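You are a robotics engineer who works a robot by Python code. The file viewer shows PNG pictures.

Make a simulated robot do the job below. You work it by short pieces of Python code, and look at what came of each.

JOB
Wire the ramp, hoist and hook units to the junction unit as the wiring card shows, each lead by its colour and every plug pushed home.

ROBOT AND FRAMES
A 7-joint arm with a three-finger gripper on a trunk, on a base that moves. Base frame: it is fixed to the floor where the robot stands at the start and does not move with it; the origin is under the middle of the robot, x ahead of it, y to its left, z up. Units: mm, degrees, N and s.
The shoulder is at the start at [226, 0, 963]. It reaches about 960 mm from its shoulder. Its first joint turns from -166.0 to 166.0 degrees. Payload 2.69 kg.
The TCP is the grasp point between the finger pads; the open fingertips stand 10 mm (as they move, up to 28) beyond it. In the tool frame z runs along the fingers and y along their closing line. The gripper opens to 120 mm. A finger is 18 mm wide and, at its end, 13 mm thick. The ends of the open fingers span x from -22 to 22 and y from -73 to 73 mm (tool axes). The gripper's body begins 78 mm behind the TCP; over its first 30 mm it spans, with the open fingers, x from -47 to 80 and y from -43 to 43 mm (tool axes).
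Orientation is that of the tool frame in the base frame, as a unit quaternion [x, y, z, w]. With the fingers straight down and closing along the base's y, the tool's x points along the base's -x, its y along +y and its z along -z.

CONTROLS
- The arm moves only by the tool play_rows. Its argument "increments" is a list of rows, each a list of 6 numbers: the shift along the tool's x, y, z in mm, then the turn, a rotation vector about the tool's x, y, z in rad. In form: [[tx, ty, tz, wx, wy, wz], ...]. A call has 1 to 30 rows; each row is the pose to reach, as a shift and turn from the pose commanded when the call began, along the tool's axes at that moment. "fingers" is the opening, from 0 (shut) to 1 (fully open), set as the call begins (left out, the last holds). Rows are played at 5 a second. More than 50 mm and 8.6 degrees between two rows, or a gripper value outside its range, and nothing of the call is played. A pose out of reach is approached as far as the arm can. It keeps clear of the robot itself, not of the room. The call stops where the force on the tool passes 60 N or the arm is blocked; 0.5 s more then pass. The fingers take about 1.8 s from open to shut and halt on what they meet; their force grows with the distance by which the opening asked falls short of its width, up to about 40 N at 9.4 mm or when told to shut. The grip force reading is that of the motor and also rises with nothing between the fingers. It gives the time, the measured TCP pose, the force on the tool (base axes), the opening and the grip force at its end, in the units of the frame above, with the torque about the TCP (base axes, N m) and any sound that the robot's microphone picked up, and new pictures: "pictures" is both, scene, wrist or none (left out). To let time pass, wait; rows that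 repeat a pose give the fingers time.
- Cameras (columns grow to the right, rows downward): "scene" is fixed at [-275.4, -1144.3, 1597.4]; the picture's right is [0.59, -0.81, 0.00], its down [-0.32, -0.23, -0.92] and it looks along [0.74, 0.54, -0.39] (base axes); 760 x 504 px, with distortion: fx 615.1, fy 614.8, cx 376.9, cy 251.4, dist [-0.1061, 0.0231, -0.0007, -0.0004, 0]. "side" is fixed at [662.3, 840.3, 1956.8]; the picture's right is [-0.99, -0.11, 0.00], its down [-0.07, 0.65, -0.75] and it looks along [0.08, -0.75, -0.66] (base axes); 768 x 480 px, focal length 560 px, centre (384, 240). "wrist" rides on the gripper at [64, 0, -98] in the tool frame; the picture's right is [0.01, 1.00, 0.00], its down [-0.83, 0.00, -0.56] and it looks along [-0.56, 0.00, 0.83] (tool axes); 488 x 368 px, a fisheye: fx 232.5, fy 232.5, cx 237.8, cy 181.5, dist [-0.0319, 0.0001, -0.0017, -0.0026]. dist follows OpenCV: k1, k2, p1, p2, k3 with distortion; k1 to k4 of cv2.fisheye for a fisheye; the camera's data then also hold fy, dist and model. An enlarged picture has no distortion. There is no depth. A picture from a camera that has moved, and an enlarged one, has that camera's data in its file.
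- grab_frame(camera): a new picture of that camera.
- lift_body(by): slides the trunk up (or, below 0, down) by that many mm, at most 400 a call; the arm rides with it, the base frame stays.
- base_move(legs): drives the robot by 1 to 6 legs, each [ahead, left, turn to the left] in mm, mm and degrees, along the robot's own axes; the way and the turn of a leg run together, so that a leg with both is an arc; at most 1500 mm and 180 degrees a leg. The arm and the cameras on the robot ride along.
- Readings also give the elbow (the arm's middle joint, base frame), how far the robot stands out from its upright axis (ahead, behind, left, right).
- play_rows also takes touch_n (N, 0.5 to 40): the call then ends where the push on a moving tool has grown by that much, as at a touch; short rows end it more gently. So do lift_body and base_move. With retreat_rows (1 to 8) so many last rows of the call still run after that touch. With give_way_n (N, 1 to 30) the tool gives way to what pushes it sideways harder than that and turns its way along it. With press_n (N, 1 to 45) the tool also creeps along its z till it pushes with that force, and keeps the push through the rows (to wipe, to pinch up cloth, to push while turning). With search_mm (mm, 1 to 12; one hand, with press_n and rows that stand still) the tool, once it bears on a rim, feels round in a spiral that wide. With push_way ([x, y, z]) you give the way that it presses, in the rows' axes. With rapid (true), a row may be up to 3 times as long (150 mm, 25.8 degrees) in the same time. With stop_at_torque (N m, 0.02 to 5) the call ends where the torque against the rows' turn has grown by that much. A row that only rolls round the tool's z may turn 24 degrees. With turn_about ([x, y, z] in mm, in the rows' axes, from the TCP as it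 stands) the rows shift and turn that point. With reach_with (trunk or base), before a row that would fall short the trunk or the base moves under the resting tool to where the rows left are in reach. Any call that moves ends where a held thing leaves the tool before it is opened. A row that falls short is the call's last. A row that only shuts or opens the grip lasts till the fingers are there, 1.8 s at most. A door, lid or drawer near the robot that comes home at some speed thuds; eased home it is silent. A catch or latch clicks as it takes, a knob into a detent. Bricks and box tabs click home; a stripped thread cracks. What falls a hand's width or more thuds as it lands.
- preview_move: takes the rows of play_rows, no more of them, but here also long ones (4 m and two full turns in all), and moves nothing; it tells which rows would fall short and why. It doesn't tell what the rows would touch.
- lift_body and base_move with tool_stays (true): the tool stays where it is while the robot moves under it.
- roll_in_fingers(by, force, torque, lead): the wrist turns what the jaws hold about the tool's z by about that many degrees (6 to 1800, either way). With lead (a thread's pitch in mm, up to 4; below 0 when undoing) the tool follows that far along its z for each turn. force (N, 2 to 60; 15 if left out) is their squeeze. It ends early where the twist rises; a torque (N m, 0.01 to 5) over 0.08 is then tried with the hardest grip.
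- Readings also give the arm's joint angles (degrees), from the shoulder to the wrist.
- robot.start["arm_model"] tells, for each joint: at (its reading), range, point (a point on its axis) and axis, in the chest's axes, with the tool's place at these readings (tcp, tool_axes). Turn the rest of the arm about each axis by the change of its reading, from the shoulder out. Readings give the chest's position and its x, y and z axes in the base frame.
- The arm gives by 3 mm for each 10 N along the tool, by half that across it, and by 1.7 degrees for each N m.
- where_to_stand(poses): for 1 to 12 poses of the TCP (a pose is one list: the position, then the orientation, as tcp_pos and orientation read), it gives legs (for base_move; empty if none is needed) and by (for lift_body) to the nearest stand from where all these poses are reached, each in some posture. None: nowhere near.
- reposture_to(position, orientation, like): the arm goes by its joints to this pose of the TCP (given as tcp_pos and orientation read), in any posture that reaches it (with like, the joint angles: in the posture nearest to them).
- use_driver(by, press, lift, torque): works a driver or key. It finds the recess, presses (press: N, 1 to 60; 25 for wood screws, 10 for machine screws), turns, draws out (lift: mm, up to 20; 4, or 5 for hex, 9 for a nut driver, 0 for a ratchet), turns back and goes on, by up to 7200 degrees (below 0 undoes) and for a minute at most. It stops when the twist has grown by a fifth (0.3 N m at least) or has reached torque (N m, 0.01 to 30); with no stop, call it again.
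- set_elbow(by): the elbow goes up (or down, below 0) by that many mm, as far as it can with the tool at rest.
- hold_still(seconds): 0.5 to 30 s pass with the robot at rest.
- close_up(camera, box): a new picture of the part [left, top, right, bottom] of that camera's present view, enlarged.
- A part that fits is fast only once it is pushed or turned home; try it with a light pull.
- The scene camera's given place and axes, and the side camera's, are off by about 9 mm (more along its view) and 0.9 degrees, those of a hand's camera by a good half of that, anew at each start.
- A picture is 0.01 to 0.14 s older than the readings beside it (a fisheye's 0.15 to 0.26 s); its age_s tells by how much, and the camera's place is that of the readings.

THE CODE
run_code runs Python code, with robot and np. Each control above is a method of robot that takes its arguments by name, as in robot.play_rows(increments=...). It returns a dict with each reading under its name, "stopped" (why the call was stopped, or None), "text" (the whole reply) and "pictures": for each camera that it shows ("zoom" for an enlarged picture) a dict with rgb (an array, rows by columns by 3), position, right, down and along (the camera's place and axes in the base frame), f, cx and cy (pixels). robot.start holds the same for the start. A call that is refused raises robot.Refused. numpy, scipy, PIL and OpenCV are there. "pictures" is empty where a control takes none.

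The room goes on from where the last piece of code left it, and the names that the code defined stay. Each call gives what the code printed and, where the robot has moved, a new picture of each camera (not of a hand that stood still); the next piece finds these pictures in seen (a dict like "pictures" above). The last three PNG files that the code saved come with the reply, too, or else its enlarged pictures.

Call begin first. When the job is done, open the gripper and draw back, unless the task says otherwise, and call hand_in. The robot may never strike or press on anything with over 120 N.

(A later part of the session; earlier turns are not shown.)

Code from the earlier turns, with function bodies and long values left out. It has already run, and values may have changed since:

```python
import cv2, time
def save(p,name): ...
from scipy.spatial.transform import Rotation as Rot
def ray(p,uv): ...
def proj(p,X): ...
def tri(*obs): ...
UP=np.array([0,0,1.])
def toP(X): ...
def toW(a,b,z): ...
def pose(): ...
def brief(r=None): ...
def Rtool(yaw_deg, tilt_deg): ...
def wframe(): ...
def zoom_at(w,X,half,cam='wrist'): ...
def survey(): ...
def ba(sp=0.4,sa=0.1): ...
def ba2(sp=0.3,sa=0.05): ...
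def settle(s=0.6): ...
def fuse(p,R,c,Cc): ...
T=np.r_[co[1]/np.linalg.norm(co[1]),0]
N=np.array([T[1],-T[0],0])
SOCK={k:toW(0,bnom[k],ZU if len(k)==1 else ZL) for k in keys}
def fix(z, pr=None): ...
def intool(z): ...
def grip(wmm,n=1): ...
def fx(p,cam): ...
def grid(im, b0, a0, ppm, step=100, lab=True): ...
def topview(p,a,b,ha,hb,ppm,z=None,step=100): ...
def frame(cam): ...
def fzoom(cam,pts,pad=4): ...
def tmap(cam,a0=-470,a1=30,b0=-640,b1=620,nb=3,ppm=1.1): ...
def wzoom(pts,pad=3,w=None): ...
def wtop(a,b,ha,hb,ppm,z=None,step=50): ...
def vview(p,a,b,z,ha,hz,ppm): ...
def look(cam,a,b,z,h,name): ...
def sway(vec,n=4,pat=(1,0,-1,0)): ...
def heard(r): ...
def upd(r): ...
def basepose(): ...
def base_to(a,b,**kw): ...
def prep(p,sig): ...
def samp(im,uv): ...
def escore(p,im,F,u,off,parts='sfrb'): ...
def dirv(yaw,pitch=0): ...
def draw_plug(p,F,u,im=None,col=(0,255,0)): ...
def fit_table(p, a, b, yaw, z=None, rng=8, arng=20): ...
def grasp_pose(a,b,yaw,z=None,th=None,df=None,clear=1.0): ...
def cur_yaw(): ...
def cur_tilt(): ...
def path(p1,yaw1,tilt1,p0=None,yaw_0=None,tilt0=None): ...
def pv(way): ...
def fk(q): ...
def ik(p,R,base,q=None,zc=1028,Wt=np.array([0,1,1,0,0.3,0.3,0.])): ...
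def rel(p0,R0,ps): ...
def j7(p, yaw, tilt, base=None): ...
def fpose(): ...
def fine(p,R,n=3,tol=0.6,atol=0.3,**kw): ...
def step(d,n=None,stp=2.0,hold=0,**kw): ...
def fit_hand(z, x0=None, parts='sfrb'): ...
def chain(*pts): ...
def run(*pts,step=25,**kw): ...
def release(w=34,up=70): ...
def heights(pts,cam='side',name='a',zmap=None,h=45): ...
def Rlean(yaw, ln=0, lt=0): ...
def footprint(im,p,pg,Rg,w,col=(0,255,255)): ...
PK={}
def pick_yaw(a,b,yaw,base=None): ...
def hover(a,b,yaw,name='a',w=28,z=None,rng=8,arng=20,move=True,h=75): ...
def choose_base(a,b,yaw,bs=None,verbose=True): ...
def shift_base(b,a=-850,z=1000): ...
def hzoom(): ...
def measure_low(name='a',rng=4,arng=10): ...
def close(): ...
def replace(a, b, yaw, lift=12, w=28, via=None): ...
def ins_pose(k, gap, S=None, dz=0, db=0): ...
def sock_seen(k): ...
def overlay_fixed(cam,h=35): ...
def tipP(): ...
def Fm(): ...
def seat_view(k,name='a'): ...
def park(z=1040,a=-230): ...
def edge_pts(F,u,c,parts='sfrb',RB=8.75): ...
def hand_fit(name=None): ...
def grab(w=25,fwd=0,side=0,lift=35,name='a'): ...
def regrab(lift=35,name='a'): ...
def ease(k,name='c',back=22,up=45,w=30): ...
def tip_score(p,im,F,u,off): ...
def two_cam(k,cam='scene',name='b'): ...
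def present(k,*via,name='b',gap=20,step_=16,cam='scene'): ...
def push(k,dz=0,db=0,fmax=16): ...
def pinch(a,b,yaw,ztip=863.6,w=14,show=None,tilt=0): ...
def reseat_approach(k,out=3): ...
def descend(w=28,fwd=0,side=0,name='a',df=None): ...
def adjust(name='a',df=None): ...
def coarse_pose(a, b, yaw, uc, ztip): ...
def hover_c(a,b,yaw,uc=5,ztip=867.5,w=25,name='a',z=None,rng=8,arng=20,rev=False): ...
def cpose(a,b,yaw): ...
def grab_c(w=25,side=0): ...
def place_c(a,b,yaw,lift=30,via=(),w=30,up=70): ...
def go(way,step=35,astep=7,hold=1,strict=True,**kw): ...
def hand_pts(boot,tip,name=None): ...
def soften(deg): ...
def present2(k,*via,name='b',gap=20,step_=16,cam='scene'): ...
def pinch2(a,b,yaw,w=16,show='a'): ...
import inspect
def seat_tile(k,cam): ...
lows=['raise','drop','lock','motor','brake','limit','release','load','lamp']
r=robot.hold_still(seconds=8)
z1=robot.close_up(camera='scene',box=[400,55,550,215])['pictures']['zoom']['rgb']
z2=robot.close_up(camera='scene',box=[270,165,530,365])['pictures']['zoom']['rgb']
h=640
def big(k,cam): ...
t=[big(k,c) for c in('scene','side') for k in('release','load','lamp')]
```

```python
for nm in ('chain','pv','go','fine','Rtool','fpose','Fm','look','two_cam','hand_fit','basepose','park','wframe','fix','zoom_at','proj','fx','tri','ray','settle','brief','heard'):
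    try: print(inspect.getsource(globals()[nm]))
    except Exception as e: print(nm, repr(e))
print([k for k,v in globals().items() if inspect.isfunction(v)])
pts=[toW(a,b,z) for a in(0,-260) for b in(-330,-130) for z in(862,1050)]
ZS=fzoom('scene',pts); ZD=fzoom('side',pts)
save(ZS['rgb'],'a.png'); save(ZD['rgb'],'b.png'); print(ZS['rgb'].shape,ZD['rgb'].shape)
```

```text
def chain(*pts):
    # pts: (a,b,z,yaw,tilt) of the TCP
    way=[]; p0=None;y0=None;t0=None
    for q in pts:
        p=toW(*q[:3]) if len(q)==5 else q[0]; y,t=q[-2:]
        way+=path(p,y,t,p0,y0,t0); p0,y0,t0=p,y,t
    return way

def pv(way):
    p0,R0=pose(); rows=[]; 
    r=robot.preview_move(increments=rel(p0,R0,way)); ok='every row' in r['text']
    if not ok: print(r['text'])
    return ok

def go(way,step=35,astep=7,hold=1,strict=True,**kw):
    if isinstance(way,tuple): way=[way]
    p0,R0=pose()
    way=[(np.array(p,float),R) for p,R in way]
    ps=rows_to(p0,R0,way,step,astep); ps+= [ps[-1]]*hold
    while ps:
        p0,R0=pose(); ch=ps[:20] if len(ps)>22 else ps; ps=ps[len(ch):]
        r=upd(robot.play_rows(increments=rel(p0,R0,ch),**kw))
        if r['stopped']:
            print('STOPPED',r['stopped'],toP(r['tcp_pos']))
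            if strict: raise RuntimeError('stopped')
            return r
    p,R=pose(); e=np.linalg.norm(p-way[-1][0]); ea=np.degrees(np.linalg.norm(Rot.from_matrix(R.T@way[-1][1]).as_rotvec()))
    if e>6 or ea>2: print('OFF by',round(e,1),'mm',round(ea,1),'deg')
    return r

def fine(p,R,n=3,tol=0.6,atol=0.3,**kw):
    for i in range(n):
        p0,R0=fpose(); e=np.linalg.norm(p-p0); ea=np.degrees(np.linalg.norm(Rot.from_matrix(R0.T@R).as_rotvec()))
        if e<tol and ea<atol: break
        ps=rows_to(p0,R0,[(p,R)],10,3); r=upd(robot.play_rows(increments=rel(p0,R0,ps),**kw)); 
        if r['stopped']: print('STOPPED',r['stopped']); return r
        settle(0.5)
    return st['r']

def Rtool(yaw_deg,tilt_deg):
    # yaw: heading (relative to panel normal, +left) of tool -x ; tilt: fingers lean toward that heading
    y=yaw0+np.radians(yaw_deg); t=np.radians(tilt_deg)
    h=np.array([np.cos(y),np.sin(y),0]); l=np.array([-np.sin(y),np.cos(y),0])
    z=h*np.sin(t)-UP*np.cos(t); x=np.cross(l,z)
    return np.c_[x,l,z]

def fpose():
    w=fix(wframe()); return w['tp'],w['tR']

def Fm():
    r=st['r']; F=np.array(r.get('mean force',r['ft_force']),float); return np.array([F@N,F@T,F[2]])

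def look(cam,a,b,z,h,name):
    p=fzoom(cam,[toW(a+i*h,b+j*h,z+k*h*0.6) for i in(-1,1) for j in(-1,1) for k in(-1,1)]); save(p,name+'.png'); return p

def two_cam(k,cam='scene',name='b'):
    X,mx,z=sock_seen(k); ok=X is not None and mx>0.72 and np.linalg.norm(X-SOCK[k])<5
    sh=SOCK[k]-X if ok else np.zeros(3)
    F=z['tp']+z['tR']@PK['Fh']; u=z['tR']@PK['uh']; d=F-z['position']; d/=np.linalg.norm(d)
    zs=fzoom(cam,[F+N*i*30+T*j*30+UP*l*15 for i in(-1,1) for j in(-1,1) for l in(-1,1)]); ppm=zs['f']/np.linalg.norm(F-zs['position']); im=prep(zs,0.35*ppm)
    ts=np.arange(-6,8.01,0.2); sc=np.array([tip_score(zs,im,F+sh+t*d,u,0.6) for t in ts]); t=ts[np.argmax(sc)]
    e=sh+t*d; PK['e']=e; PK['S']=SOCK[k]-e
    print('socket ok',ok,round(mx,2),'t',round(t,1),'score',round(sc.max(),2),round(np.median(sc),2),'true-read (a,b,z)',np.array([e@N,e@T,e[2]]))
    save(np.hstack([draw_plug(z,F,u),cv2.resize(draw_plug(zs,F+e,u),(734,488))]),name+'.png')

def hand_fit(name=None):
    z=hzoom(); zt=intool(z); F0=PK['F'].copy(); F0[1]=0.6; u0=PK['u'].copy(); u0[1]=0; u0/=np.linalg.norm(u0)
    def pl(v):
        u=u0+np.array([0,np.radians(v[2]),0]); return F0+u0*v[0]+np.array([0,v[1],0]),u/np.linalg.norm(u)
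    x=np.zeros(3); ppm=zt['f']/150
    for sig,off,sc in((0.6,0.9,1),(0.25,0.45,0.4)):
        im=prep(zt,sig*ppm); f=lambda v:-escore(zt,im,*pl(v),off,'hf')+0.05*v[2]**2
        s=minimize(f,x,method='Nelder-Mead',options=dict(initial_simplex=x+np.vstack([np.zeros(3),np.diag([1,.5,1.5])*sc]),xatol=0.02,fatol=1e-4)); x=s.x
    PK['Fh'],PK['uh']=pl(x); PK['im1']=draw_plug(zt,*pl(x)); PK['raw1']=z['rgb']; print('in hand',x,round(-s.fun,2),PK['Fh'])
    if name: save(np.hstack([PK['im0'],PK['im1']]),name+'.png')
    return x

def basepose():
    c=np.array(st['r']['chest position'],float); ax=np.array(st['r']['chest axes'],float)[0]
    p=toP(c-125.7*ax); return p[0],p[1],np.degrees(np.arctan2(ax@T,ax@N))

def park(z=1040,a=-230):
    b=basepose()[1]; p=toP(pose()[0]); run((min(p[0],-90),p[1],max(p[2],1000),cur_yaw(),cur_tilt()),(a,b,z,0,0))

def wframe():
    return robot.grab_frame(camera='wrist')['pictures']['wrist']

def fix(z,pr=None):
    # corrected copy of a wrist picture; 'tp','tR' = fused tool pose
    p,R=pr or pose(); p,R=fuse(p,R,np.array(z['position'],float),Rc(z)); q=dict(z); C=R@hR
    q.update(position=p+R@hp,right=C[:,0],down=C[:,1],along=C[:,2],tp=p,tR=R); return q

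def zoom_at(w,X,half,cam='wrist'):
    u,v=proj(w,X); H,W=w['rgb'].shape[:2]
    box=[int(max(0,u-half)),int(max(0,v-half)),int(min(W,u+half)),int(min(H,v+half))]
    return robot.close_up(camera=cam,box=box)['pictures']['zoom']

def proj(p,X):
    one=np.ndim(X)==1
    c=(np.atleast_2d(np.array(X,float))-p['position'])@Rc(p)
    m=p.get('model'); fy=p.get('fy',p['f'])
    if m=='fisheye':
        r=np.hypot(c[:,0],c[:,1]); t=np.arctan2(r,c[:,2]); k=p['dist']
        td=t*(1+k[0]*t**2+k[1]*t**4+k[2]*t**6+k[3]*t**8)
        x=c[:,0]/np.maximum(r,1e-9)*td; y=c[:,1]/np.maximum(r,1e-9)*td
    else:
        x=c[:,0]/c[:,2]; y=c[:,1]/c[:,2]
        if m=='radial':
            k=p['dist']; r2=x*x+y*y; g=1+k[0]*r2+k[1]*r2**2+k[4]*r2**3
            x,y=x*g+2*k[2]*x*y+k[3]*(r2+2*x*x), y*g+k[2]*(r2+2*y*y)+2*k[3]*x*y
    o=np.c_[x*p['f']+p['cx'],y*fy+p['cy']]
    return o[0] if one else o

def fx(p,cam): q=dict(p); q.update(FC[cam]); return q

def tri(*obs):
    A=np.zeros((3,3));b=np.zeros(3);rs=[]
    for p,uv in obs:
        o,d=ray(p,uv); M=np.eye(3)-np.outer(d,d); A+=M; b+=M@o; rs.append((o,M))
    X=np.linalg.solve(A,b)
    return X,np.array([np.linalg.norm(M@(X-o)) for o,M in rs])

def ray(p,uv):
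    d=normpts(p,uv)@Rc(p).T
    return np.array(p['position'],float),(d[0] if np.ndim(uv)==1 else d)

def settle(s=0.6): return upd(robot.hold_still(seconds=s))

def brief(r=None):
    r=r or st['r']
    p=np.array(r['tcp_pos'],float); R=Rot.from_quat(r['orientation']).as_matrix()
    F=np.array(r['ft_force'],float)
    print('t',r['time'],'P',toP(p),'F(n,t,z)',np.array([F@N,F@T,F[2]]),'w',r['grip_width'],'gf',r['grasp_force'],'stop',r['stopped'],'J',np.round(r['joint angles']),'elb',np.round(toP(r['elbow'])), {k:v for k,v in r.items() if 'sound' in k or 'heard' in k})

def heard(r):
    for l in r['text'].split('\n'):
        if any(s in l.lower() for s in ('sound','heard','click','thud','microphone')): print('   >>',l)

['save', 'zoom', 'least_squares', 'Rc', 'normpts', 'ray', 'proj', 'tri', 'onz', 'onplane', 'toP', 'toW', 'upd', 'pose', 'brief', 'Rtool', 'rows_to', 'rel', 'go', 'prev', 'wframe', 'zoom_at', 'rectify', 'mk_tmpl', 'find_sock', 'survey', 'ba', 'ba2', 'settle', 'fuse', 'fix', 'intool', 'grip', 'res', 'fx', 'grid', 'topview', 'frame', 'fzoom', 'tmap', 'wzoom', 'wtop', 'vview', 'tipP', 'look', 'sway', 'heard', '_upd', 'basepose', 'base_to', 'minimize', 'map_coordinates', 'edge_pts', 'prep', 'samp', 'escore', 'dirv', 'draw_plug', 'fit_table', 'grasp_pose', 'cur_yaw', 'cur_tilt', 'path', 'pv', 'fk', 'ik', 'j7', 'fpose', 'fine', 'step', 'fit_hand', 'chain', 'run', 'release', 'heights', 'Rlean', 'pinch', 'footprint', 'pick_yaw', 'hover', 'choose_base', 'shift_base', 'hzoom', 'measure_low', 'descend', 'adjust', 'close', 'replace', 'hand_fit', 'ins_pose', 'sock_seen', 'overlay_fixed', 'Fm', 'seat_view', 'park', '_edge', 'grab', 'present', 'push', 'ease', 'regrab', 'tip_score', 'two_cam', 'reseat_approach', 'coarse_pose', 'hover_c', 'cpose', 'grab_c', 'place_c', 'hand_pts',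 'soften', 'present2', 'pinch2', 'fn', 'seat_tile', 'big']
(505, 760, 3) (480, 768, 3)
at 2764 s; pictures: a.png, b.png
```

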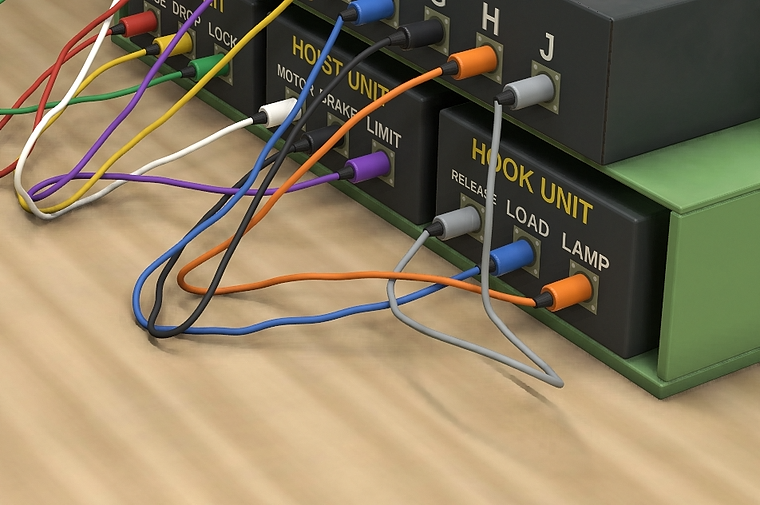

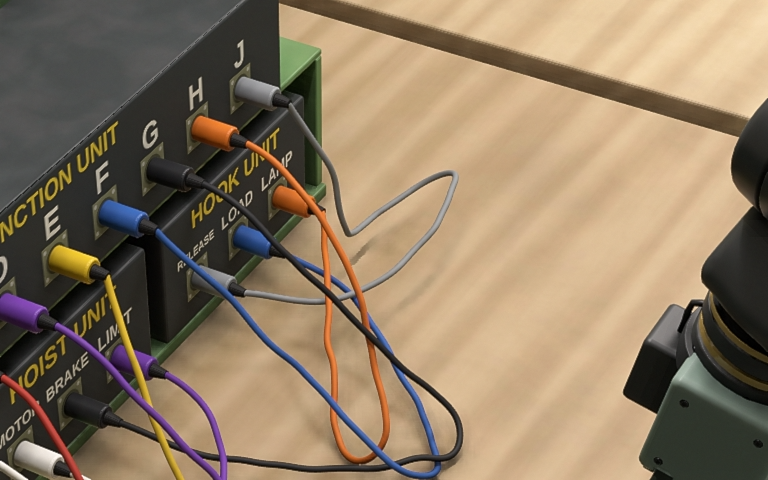

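```python
def dens(P,n=400):
    P=np.array(P,float); s=np.r_[0,np.cumsum(np.linalg.norm(np.diff(P,axis=0),axis=1))]; t=np.linspace(0,s[-1],n)
    return np.c_[np.interp(t,s,P[:,0]),np.interp(t,s,P[:,1])]
def match(P1,P2,n=60):
    A=dens(P1,n); B=dens(P2,240); o1,d1=ray(ZS,A); o2,d2=ray(ZD,B)
    d1=d1/np.linalg.norm(d1,axis=1)[:,None]; d2=d2/np.linalg.norm(d2,axis=1)[:,None]
    c=np.cross(d1[:,None],d2[None]); E=np.abs(c@(o2-o1))/np.linalg.norm(c,axis=2)
    D=np.full(E.shape,1e9); D[0]=E[0]+np.arange(240)*0.5; bk=np.zeros(E.shape,int)
    for i in range(1,n):
        for j in range(240):
            lo=max(0,j-25); k=lo+np.argmin(D[i-1,lo:j+1]+0.02*(j-np.arange(lo,j+1)-4)**2); D[i,j]=D[i-1,k]+0.02*(j-k-4)**2+E[i,j]; bk[i,j]=k
    j=239; out=[]
    for i in range(n-1,-1,-1):
        X,e=tri((ZS,A[i]),(ZD,B[j])); out.append(np.r_[toP(X),e.sum()]); j=bk[i,j]
    return np.array(out[::-1])
CAB={}
CAB['grey']=match([(499,99),(496,150),(490,205),(485,260),(485,290),(490,313),(520,345),(548,370),(561,384),(540,376),(500,358),(450,339),(410,322),(394,309),(390,287),(396,270),(410,252),(428,232)],[(289,104),(305,128),(325,160),(336,190),(342,222),(351,234),(375,215),(410,190),(440,175),(455,173),(452,190),(440,220),(415,250),(395,270),(360,290),(330,301),(290,300),(244,293)])
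CAB['orange']=match([(443,70),(410,83),(380,102),(350,127),(310,165),(280,192),(250,222),(215,250),(190,266),(181,281),(190,291),(240,287),(280,280),(330,274),(380,274),(420,276),(470,286),(505,298),(535,302)],[(246,144),(270,160),(295,185),(320,215),(345,255),(360,295),(370,335),(376,375),(385,420),(383,450),(362,461),(342,447),(333,420),(334,370),(329,330),(329,290),(325,250),(324,211)])
CAB['blue']=match([(342,16),(325,45),(305,85),(285,125),(265,158),(240,192),(200,228),(160,262),(140,280),(136,305),(145,327),(175,331),(225,331),(270,323),(320,317),(380,306),(415,295),(450,279),(481,269)],[(157,231),(185,260),(215,290),(245,322),(270,352),(305,378),(340,412),(375,448),(400,470),(425,476),(438,468),(432,440),(422,410),(398,370),(375,330),(350,295),(330,277),(305,263),(284,255)])
CAB['black']=match([(390,41),(360,55),(330,80),(305,115),(280,155),(255,200),(232,245),(210,290),(190,322),(170,334),(152,328),(157,305),(162,280),(185,240),(215,208),(250,178),(290,148)],[(202,183),(230,200),(260,228),(295,265),(335,300),(370,335),(405,368),(440,395),(457,420),(458,445),(440,457),(390,465),(330,468),(260,462),(200,452),(160,437),(122,424)])
for k,v in CAB.items(): print(k,np.round(v[::2]).astype(int).tolist())
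```

```text
grey [[-41, -241, 1036, 3], [-44, -245, 1025, 0], [-48, -250, 1013, 0], [-51, -254, 1002, 1], [-56, -258, 989, 1], [-60, -262, 978, 0], [-63, -264, 965, 0], [-65, -267, 952, 1], [-68, -268, 938, 0], [-69, -270, 925, 0], [-70, -275, 913, 0], [-70, -282, 902, 1], [-71, -298, 899, 0], [-68, -309, 892, 0], [-70, -327, 893, 0], [-78, -350, 897, 0], [-88, -368, 902, 0], [-107, -373, 915, 0], [-118, -367, 921, 1], [-122, -355, 923, 0], [-127, -343, 924, 0], [-130, -328, 922, 0], [-134, -314, 922, 0], [-133, -294, 917, 0], [-129, -269, 910, 0], [-123, -244, 906, 0], [-103, -212, 899, 0], [-84, -193, 901, 0], [-67, -183, 903, 0], [-49, -174, 906, 0]]
orange [[-40, -180, 1035, 1], [-56, -177, 1032, 1], [-72, -174, 1027, 0], [-86, -172, 1020, 0], [-100, -169, 1010, 0], [-112, -167, 1001, 1], [-124, -163, 990, 0], [-135, -159, 979, 1], [-145, -153, 968, 1], [-155, -147, 955, 1], [-164, -139, 941, 0], [-173, -130, 927, 0], [-182, -120, 914, 0], [-192, -109, 902, 1], [-199, -98, 886, 1], [-185, -89, 865, 1], [-169, -95, 865, 1], [-156, -106, 868, 1], [-145, -120, 875, 0], [-136, -138, 883, 1], [-127, -153, 889, 0], [-117, -167, 895, 0], [-107, -182, 899, 0], [-99, -197, 903, 1], [-90, -213, 907, 0], [-80, -227, 909, 0], [-71, -241, 909, 0], [-63, -256, 909, 1], [-54, -270, 907, 1], [-46, -284, 908, 1]]
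blue [[-41, -60, 1035, 2], [-52, -63, 1023, 1], [-65, -66, 1009, 0], [-76, -69, 996, 0], [-88, -72, 982, 1], [-99, -75, 969, 1], [-112, -77, 955, 1], [-125, -79, 943, 0], [-139, -82, 932, 0], [-155, -83, 922, 1], [-169, -82, 913, 1], [-184, -80, 904, 0], [-199, -79, 895, 0], [-214, -78, 886, 0], [-228, -84, 876, 0], [-235, -98, 866, 0], [-233, -116, 862, 1], [-222, -131, 864, 1], [-210, -145, 868, 1], [-197, -157, 870, 1], [-184, -167, 874, 0], [-170, -176, 878, 0], [-157, -186, 881, 0], [-144, -196, 884, 0], [-130, -206, 888, 1], [-116, -214, 891, 1], [-101, -221, 896, 1], [-86, -226, 900, 0], [-68, -228, 903, 1], [-48, -229, 904, 0]]
black [[-41, -121, 1037, 0], [-56, -119, 1034, 1], [-72, -119, 1028, 1], [-85, -118, 1020, 0], [-96, -118, 1011, 0], [-107, -119, 1001, 1], [-118, -121, 991, 1], [-129, -124, 981, 1], [-140, -127, 971, 1], [-151, -129, 960, 0], [-161, -132, 949, 1], [-170, -135, 939, 0], [-181, -138, 928, 1], [-190, -141, 918, 0], [-200, -145, 908, 1], [-211, -150, 898, 1], [-221, -151, 888, 0], [-232, -149, 878, 1], [-239, -137, 872, 1], [-231, -112, 869, 0], [-217, -94, 873, 0], [-202, -77, 877, 0], [-184, -61, 879, 0], [-167, -48, 884, 0], [-148, -37, 887, 1], [-129, -26, 890, 0], [-109, -18, 893, 0], [-90, -11, 897, 1], [-72, -7, 901, 0], [-54, -2, 905, 0]]
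at 2764 s; pictures: none, as the robot has not moved
```

```python
settle(0.5); print(np.round(basepose(),1))
grip(31)
base_to(-1070,-120); settle(0.5); brief()
b0=basepose()[1]
run((-450,-230,1150,0,45),step=25,touch_n=8); settle(0.5); brief()
R45=Rtool(0,47); S=SOCK['load']
uP=N*np.cos(np.radians(2.3))+UP*np.sin(np.radians(2.3))
pG=S-N*38+UP*9.5
print(toP(pG), 'Fh',R45.T@(S-pG),'uh',R45.T@uP)
q=Rot.from_matrix(R45).as_quat()
print(robot.where_to_stand(poses=[list(map(float,np.r_[pG,q])),list(map(float,np.r_[pG-R45[:,2]*170,q]))])['text'])
```

```text
[-1072.7   229.3    -0.1]
base [-1069.5  -118.1    -0.1] None
t 2771.1 P [-523.87  -97.73 1222.2 ] F(n,t,z) [-0.1 -0.8 -0.7] w 31.4 gf 0.1 stop None J [  66.  123.  -40.  105.  -51.  113. -117.] elb [-706. -372. 1251.] {}
t 2779.5 P [-450.48 -230.2  1149.6 ] F(n,t,z) [0.46 0.19 0.4 ] w 31.4 gf 0.1 stop None J [  85.   97.  -40.  129.  -85.   93. -133.] elb [-794. -471. 1108.] {}
[ -38.   -230.    917.33] Fh [-18.97  -0.    34.27] uh [-0.71 -0.    0.7 ]
legs: [[75.0, 0.0, 0.0]]
by: 0.0
at 2780 s; pictures: scene, wrist, side
```

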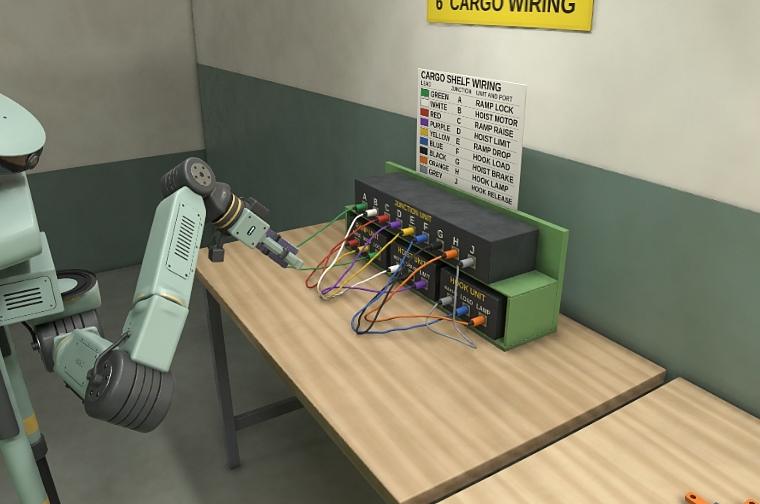

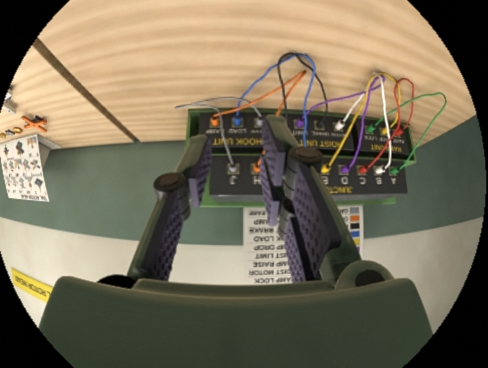

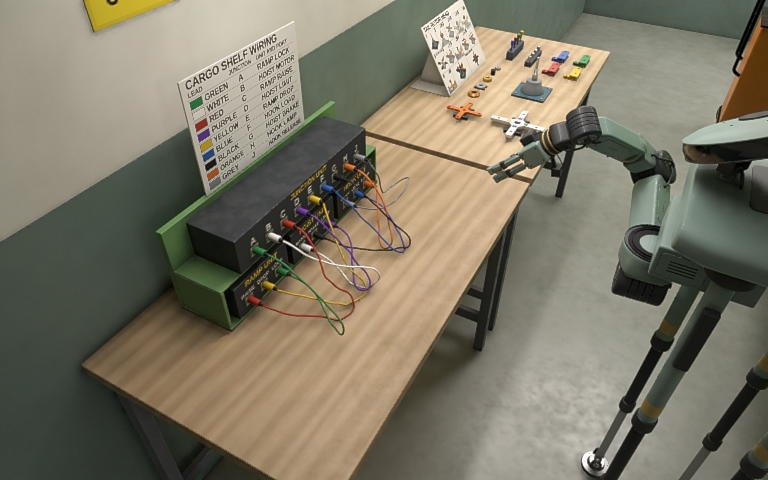

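```python
base_to(-900,-120); settle(0.5); brief()
zt=R45[:,2]
way=[(pG-zt*200,R45),(pG-zt*130,R45)]
print('reach',pv(way+[(pG,R45),(pG-N*18,R45)]))
go(way,step=15,touch_n=5); settle(0.6); fine(pG-zt*130,R45,tol=1.0,n=2); brief()
look('scene',-110,-230,980,130,'a'); look('side',-110,-230,980,130,'b')
```

```text
base [-899.2 -119.8   -0. ] None
t 2781.7 P [-280.9  -229.65 1149.6 ] F(n,t,z) [0.29 0.34 0.2 ] w 31.4 gf 0.1 stop None J [  85.   97.  -40.  129.  -85.   93. -133.] elb [-622. -471. 1110.] {}
reach True
t 2793.9 P [-133.02 -231.08 1005.6 ] F(n,t,z) [-0.56  0.31 -0.7 ] w 31.4 gf 0.0 stop None J [  75.   88.  -67.  123. -114.   78. -133.] elb [-550. -459. 1039.] {}
at 2794 s; pictures: scene, wrist, side, a.png, b.png
```

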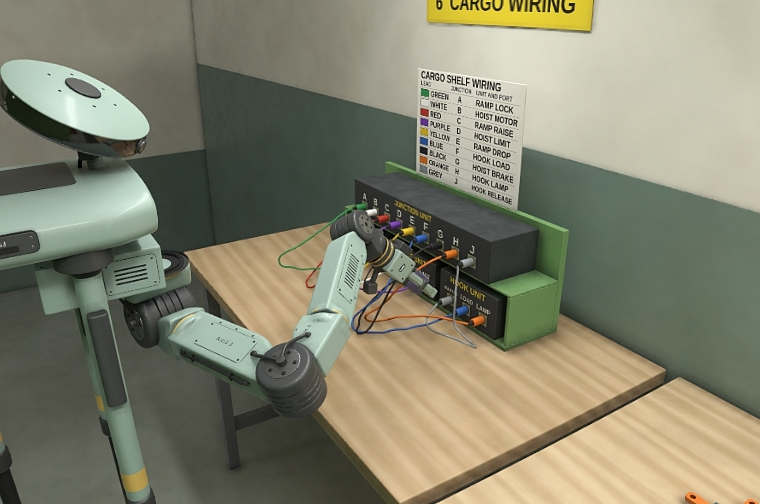

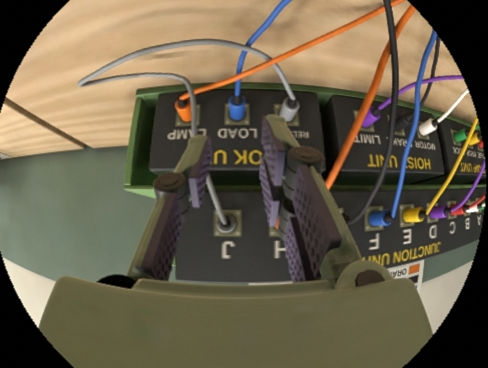

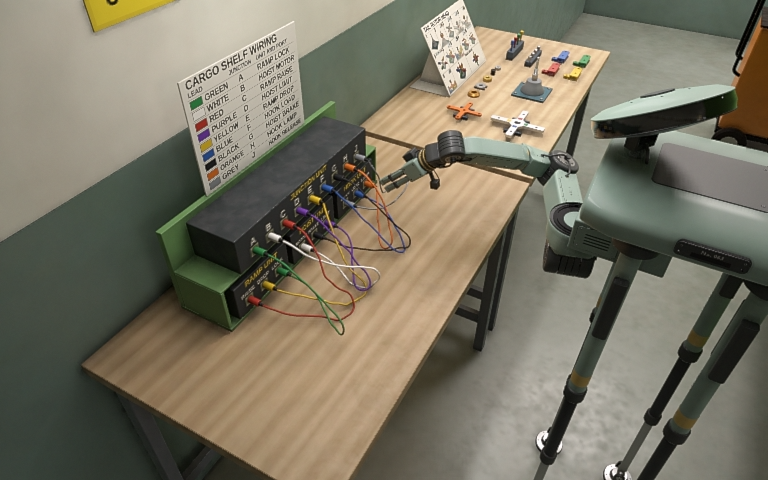

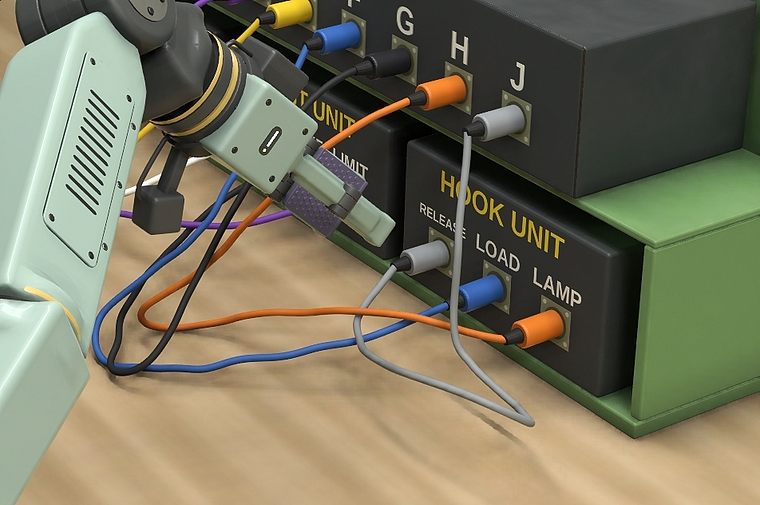

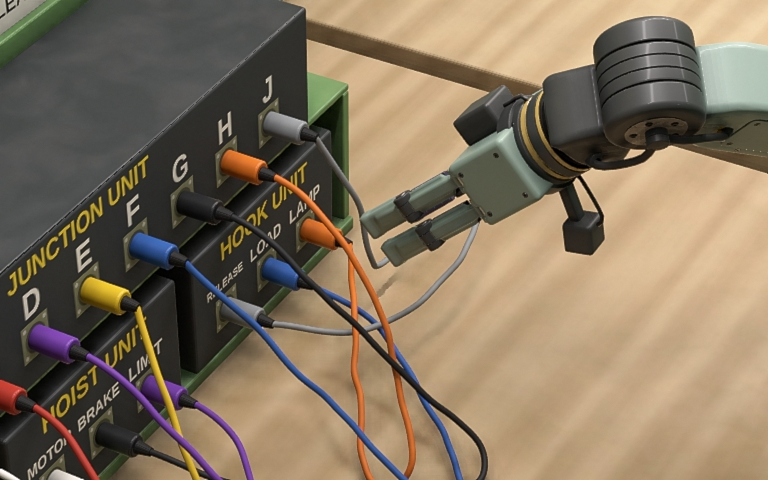

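```python
p,R=fpose()
pts=[p+R@np.array([x,y,z]) for x in(-80,100) for y in(-45,45) for z in(-190,30)]
outs=[]
for cam in('scene','side'):
    z=fzoom(cam,pts); im=z['rgb'].copy()
    for x in range(-80,101,20):
        for zz in range(-180,21,20):
            u,v=proj(z,p+R@np.array([x,0,zz])); cv2.circle(im,(int(u),int(v)),2,(255,0,0) if x==0 or zz==-100 else (0,255,255),-1)
    u,v=proj(z,p+R@np.array([64,0,-98])); cv2.circle(im,(int(u),int(v)),4,(255,0,255),-1)
    save(cv2.resize(im,None,fx=1.7,fy=1.7,interpolation=cv2.INTER_CUBIC),{'scene':'a','side':'b'}[cam]+'.png'); outs.append(z)
print(R.T@(np.array(outs[0]['position'])-p), R.T@(np.array(outs[1]['position'])-p))
for k in('J','H'):
    print(k,'tail in tool frame at grip',R45.T@(SOCK[k]-N*42-pG),'body rear',R45.T@(SOCK[k]-N*30-UP*10-pG))
```

```text
[   71.14 -1004.39  -927.76] [ -252.83  1203.83 -1114.25]
J tail in tool frame at grip [-83.94 -10.   -83.75] body rear [-84.81 -10.   -68.15]
H tail in tool frame at grip [-83.94  50.   -83.75] body rear [-84.81  50.   -68.15]
at 2794 s; pictures: a.png, b.png
```

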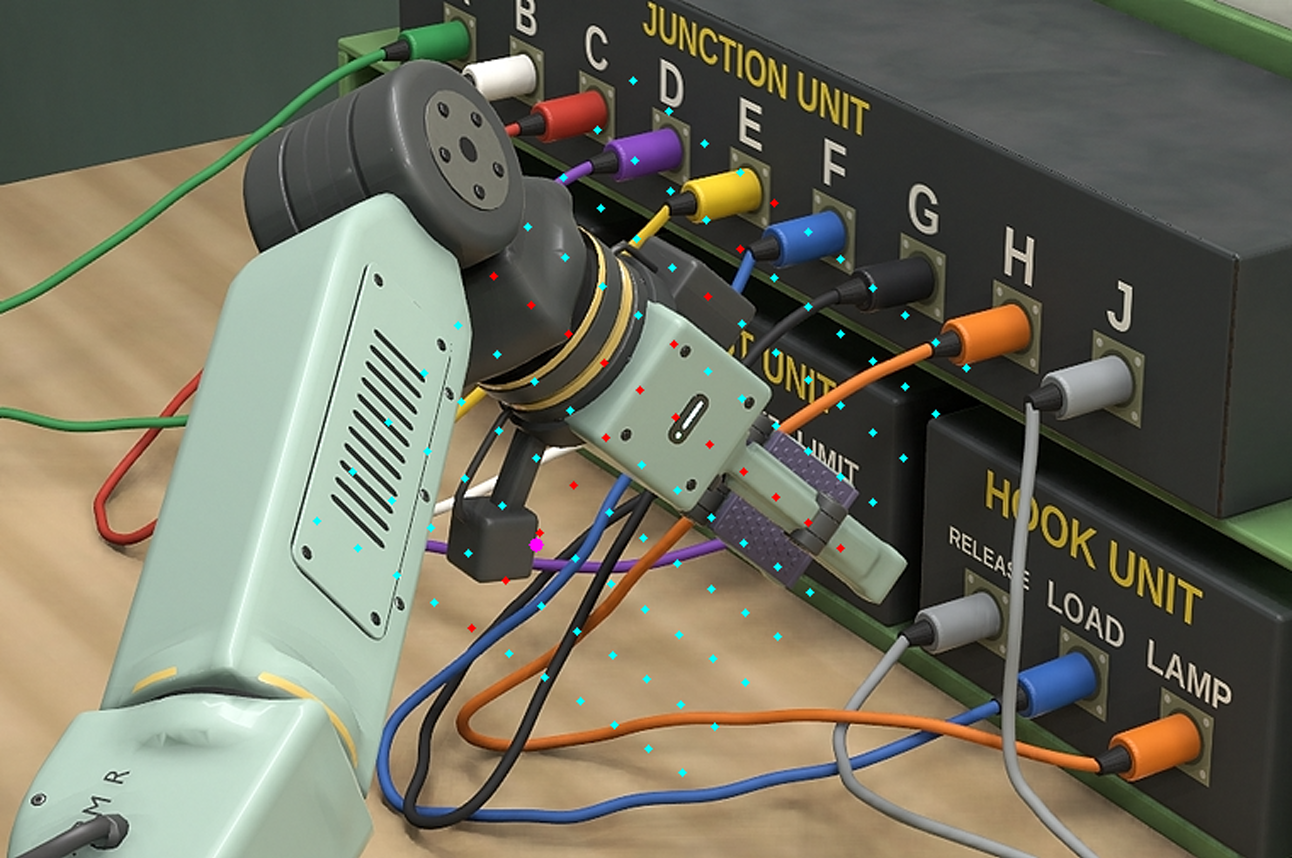

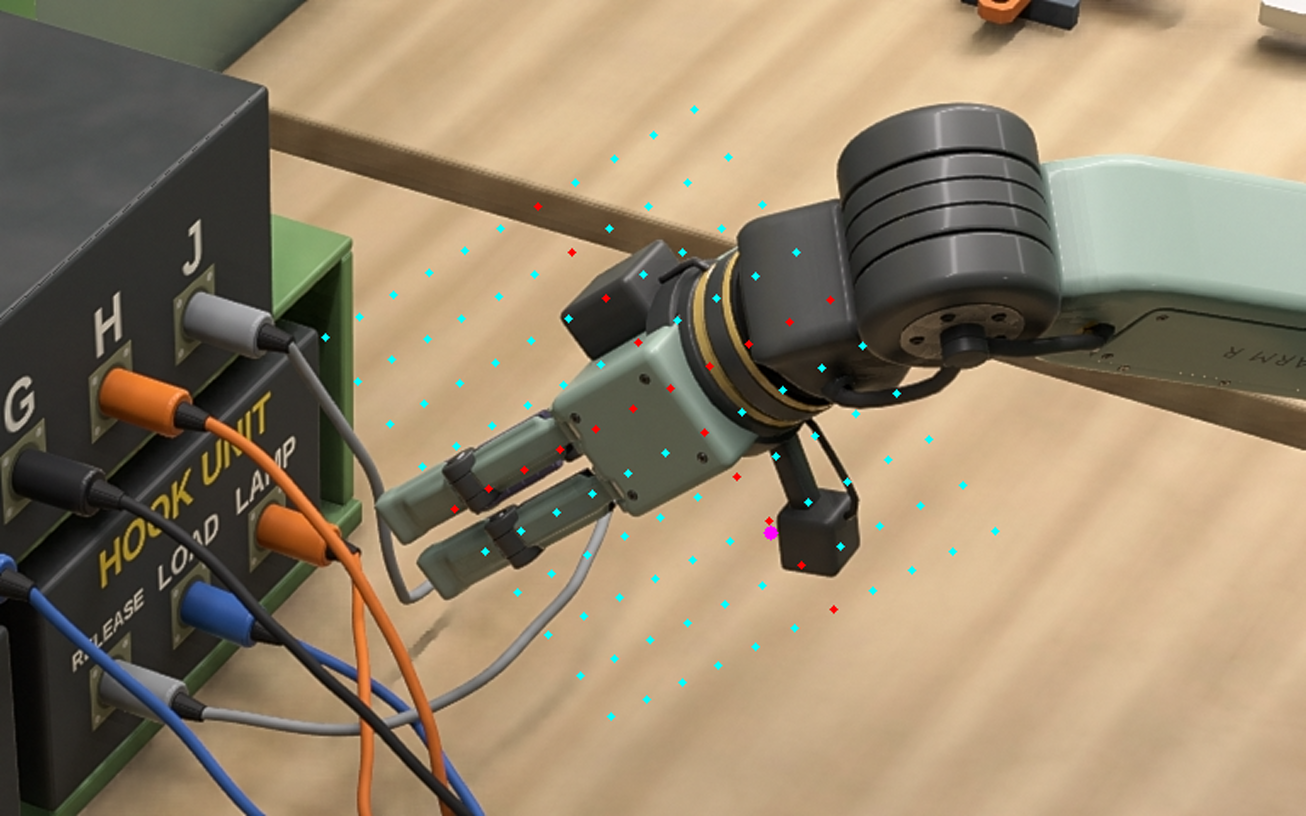

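```python
def load_view(name='a'):
    ims=[]
    z=fix(zoom_at(fix(wframe()),SOCK['load']-N*15,55)); im=draw_plug(z,SOCK['load']-N*PKo,uP); ims.append(cv2.resize(im,(500,500)))
    z=fzoom('scene',[SOCK['load']-N*35+UP*20+N*i*45+T*j*40+UP*l*45 for i in(-1,1) for j in(-1,1) for l in(-1,1)]); ims.append(cv2.resize(draw_plug(z,SOCK['load']-N*PKo,uP),(752,500)))
    z=fzoom('side',[SOCK['load']-N*35+UP*20+N*i*45+T*j*40+UP*l*45 for i in(-1,1) for j in(-1,1) for l in(-1,1)]); ims.append(cv2.resize(draw_plug(z,SOCK['load']-N*PKo,uP),(800,500))[:,100:700])
    save(np.hstack(ims),name+'.png')
PKo=0
go([(pG-zt*45,R45)],step=8,touch_n=3); settle(0.6); fine(pG-zt*45,R45,tol=0.8,n=2,touch_n=3); brief(); print(toP(fpose()[0]),toP(pG-zt*45))
load_view()
```

```text
t 2800.3 P [ -71.03 -230.64  949.4 ] F(n,t,z) [ 0.52  0.32 -0.5 ] w 31.4 gf 0.1 stop None J [  70.   84.  -75.  114. -121.   71. -136.] elb [-519. -444. 1005.] {}
[ -71.51 -230.39  949.05] [ -70.91 -230.    948.02]
at 2800 s; pictures: scene, wrist, side, a.png
```

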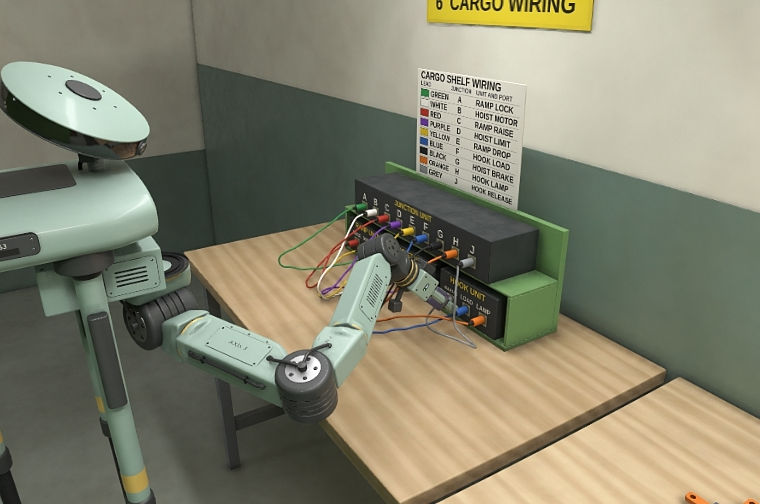

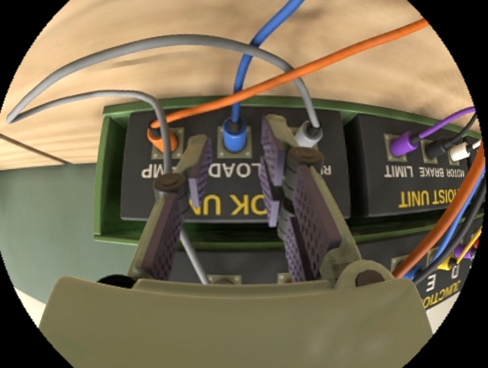

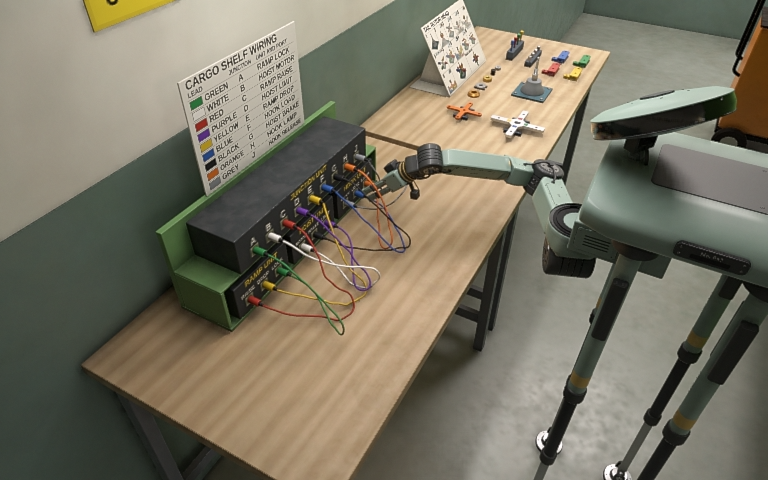

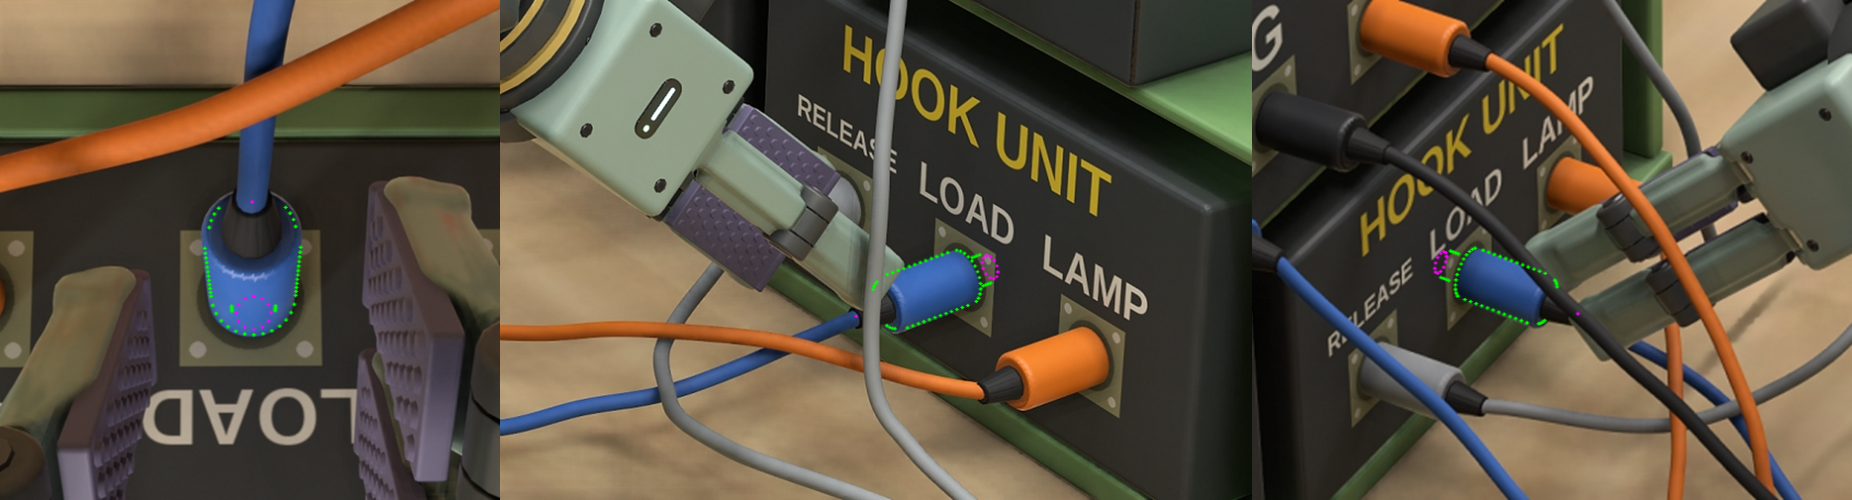

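```python
go([(pG-zt*20,R45)],step=5,touch_n=2.5); settle(0.5); brief()
go([(pG-zt*3,R45)],step=3,touch_n=2.5); settle(0.5); fine(pG,R45,tol=0.7,n=2,touch_n=2.5); brief(); print(toP(fpose()[0]),toP(pG))
load_view()
```

```text
t 2802.5 P [ -52.65 -229.28  930.1 ] F(n,t,z) [-0.65  0.27 -0.1 ] w 31.4 gf 0.1 stop None J [  68.   83.  -77.  111. -124.   70. -136.] elb [-505. -436. 1001.] {}
t 2806.9 P [ -38.82 -230.24  917.  ] F(n,t,z) [ 0.69  0.94 -1.  ] w 31.4 gf 0.1 stop None J [  66.   82.  -78.  108. -125.   68. -136.] elb [-496. -432.  993.] {}
[ -38.52 -230.34  916.72] [ -38.   -230.    917.33]
at 2807 s; pictures: scene, wrist, side, a.png
```

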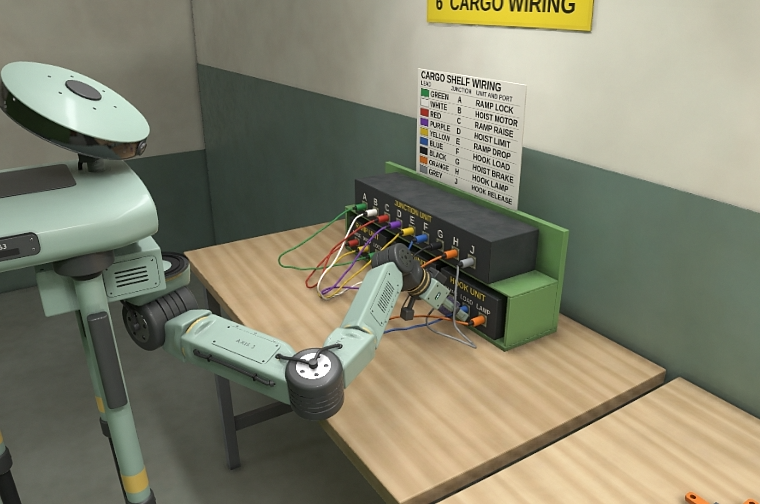

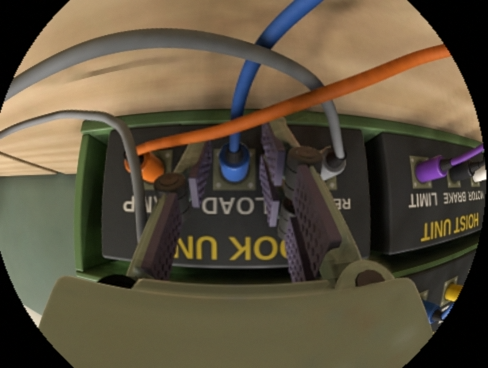

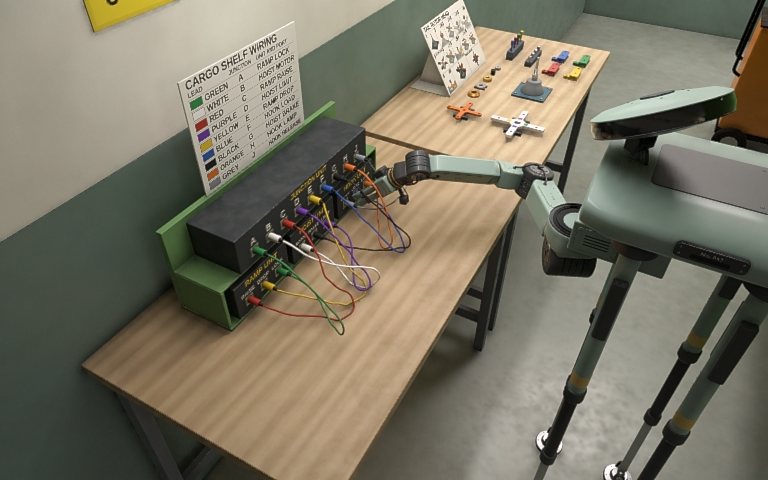

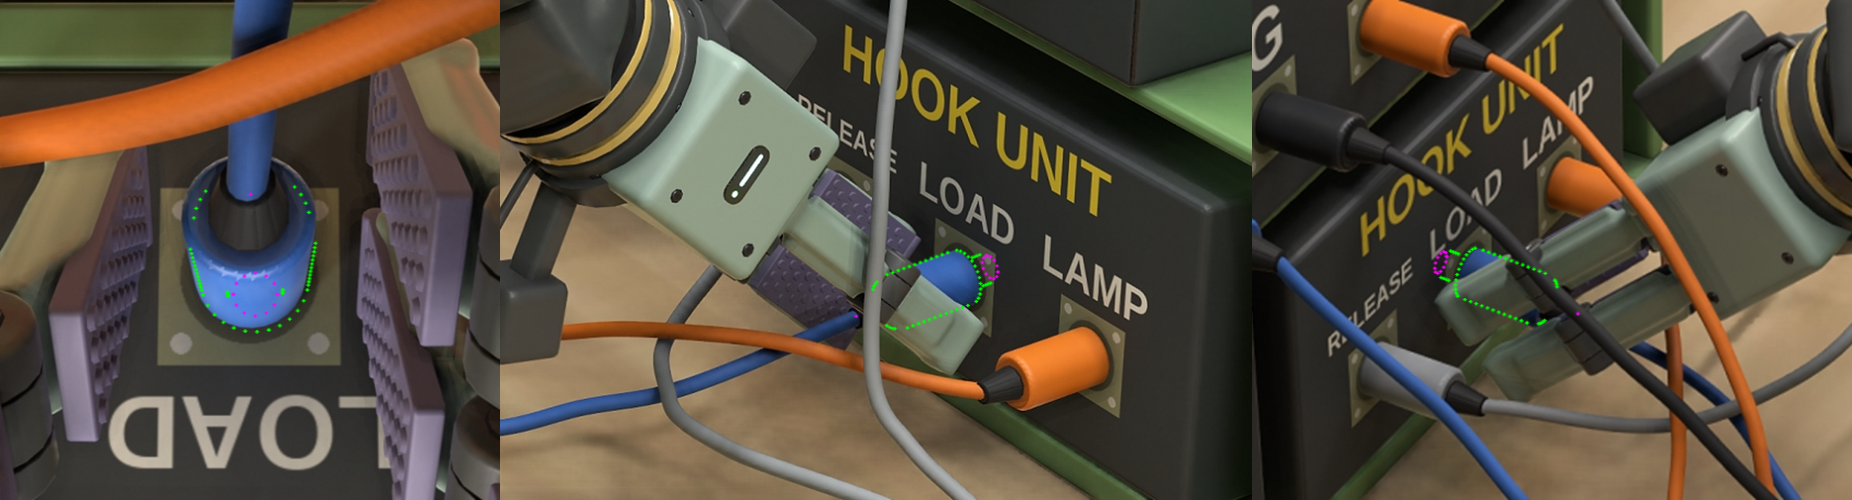

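```python
step(-T*0.7,n=1,hold=2); settle(0.5); F00=Fm(); print('F0',F00)
close(); print('F',Fm(),toP(fpose()[0]))
pg,Rg=fpose(); PK['Fh']=Rg.T@(S-pg); PK['uh']=Rg.T@uP; PK['F']=PK['Fh'].copy(); PK['u']=PK['uh'].copy(); print(PK['Fh'],PK['uh'])
for i in range(3):
    r=step(-N*1.2,n=1,hold=3); print('tip',tipP()-toP(S),Fm())
load_view()
```

```text
F0 [-0.2  -0.03  0.27]
closed 17.6 40.0
F [ 0.48 -0.37 -0.04] [ -37.19 -230.53  917.11]
[-18.63   0.6   33.5 ] [-0.71  0.    0.7 ]
tip [10.94 -0.02  0.42] [ 2.16 -0.94  0.24]
tip [10.6   0.17  0.44] [ 6.5  -0.81  0.56]
tip [10.25 -0.66  0.42] [ 9.24 -1.35  0.93]
at 2812 s; pictures: scene, wrist, side, a.png
```

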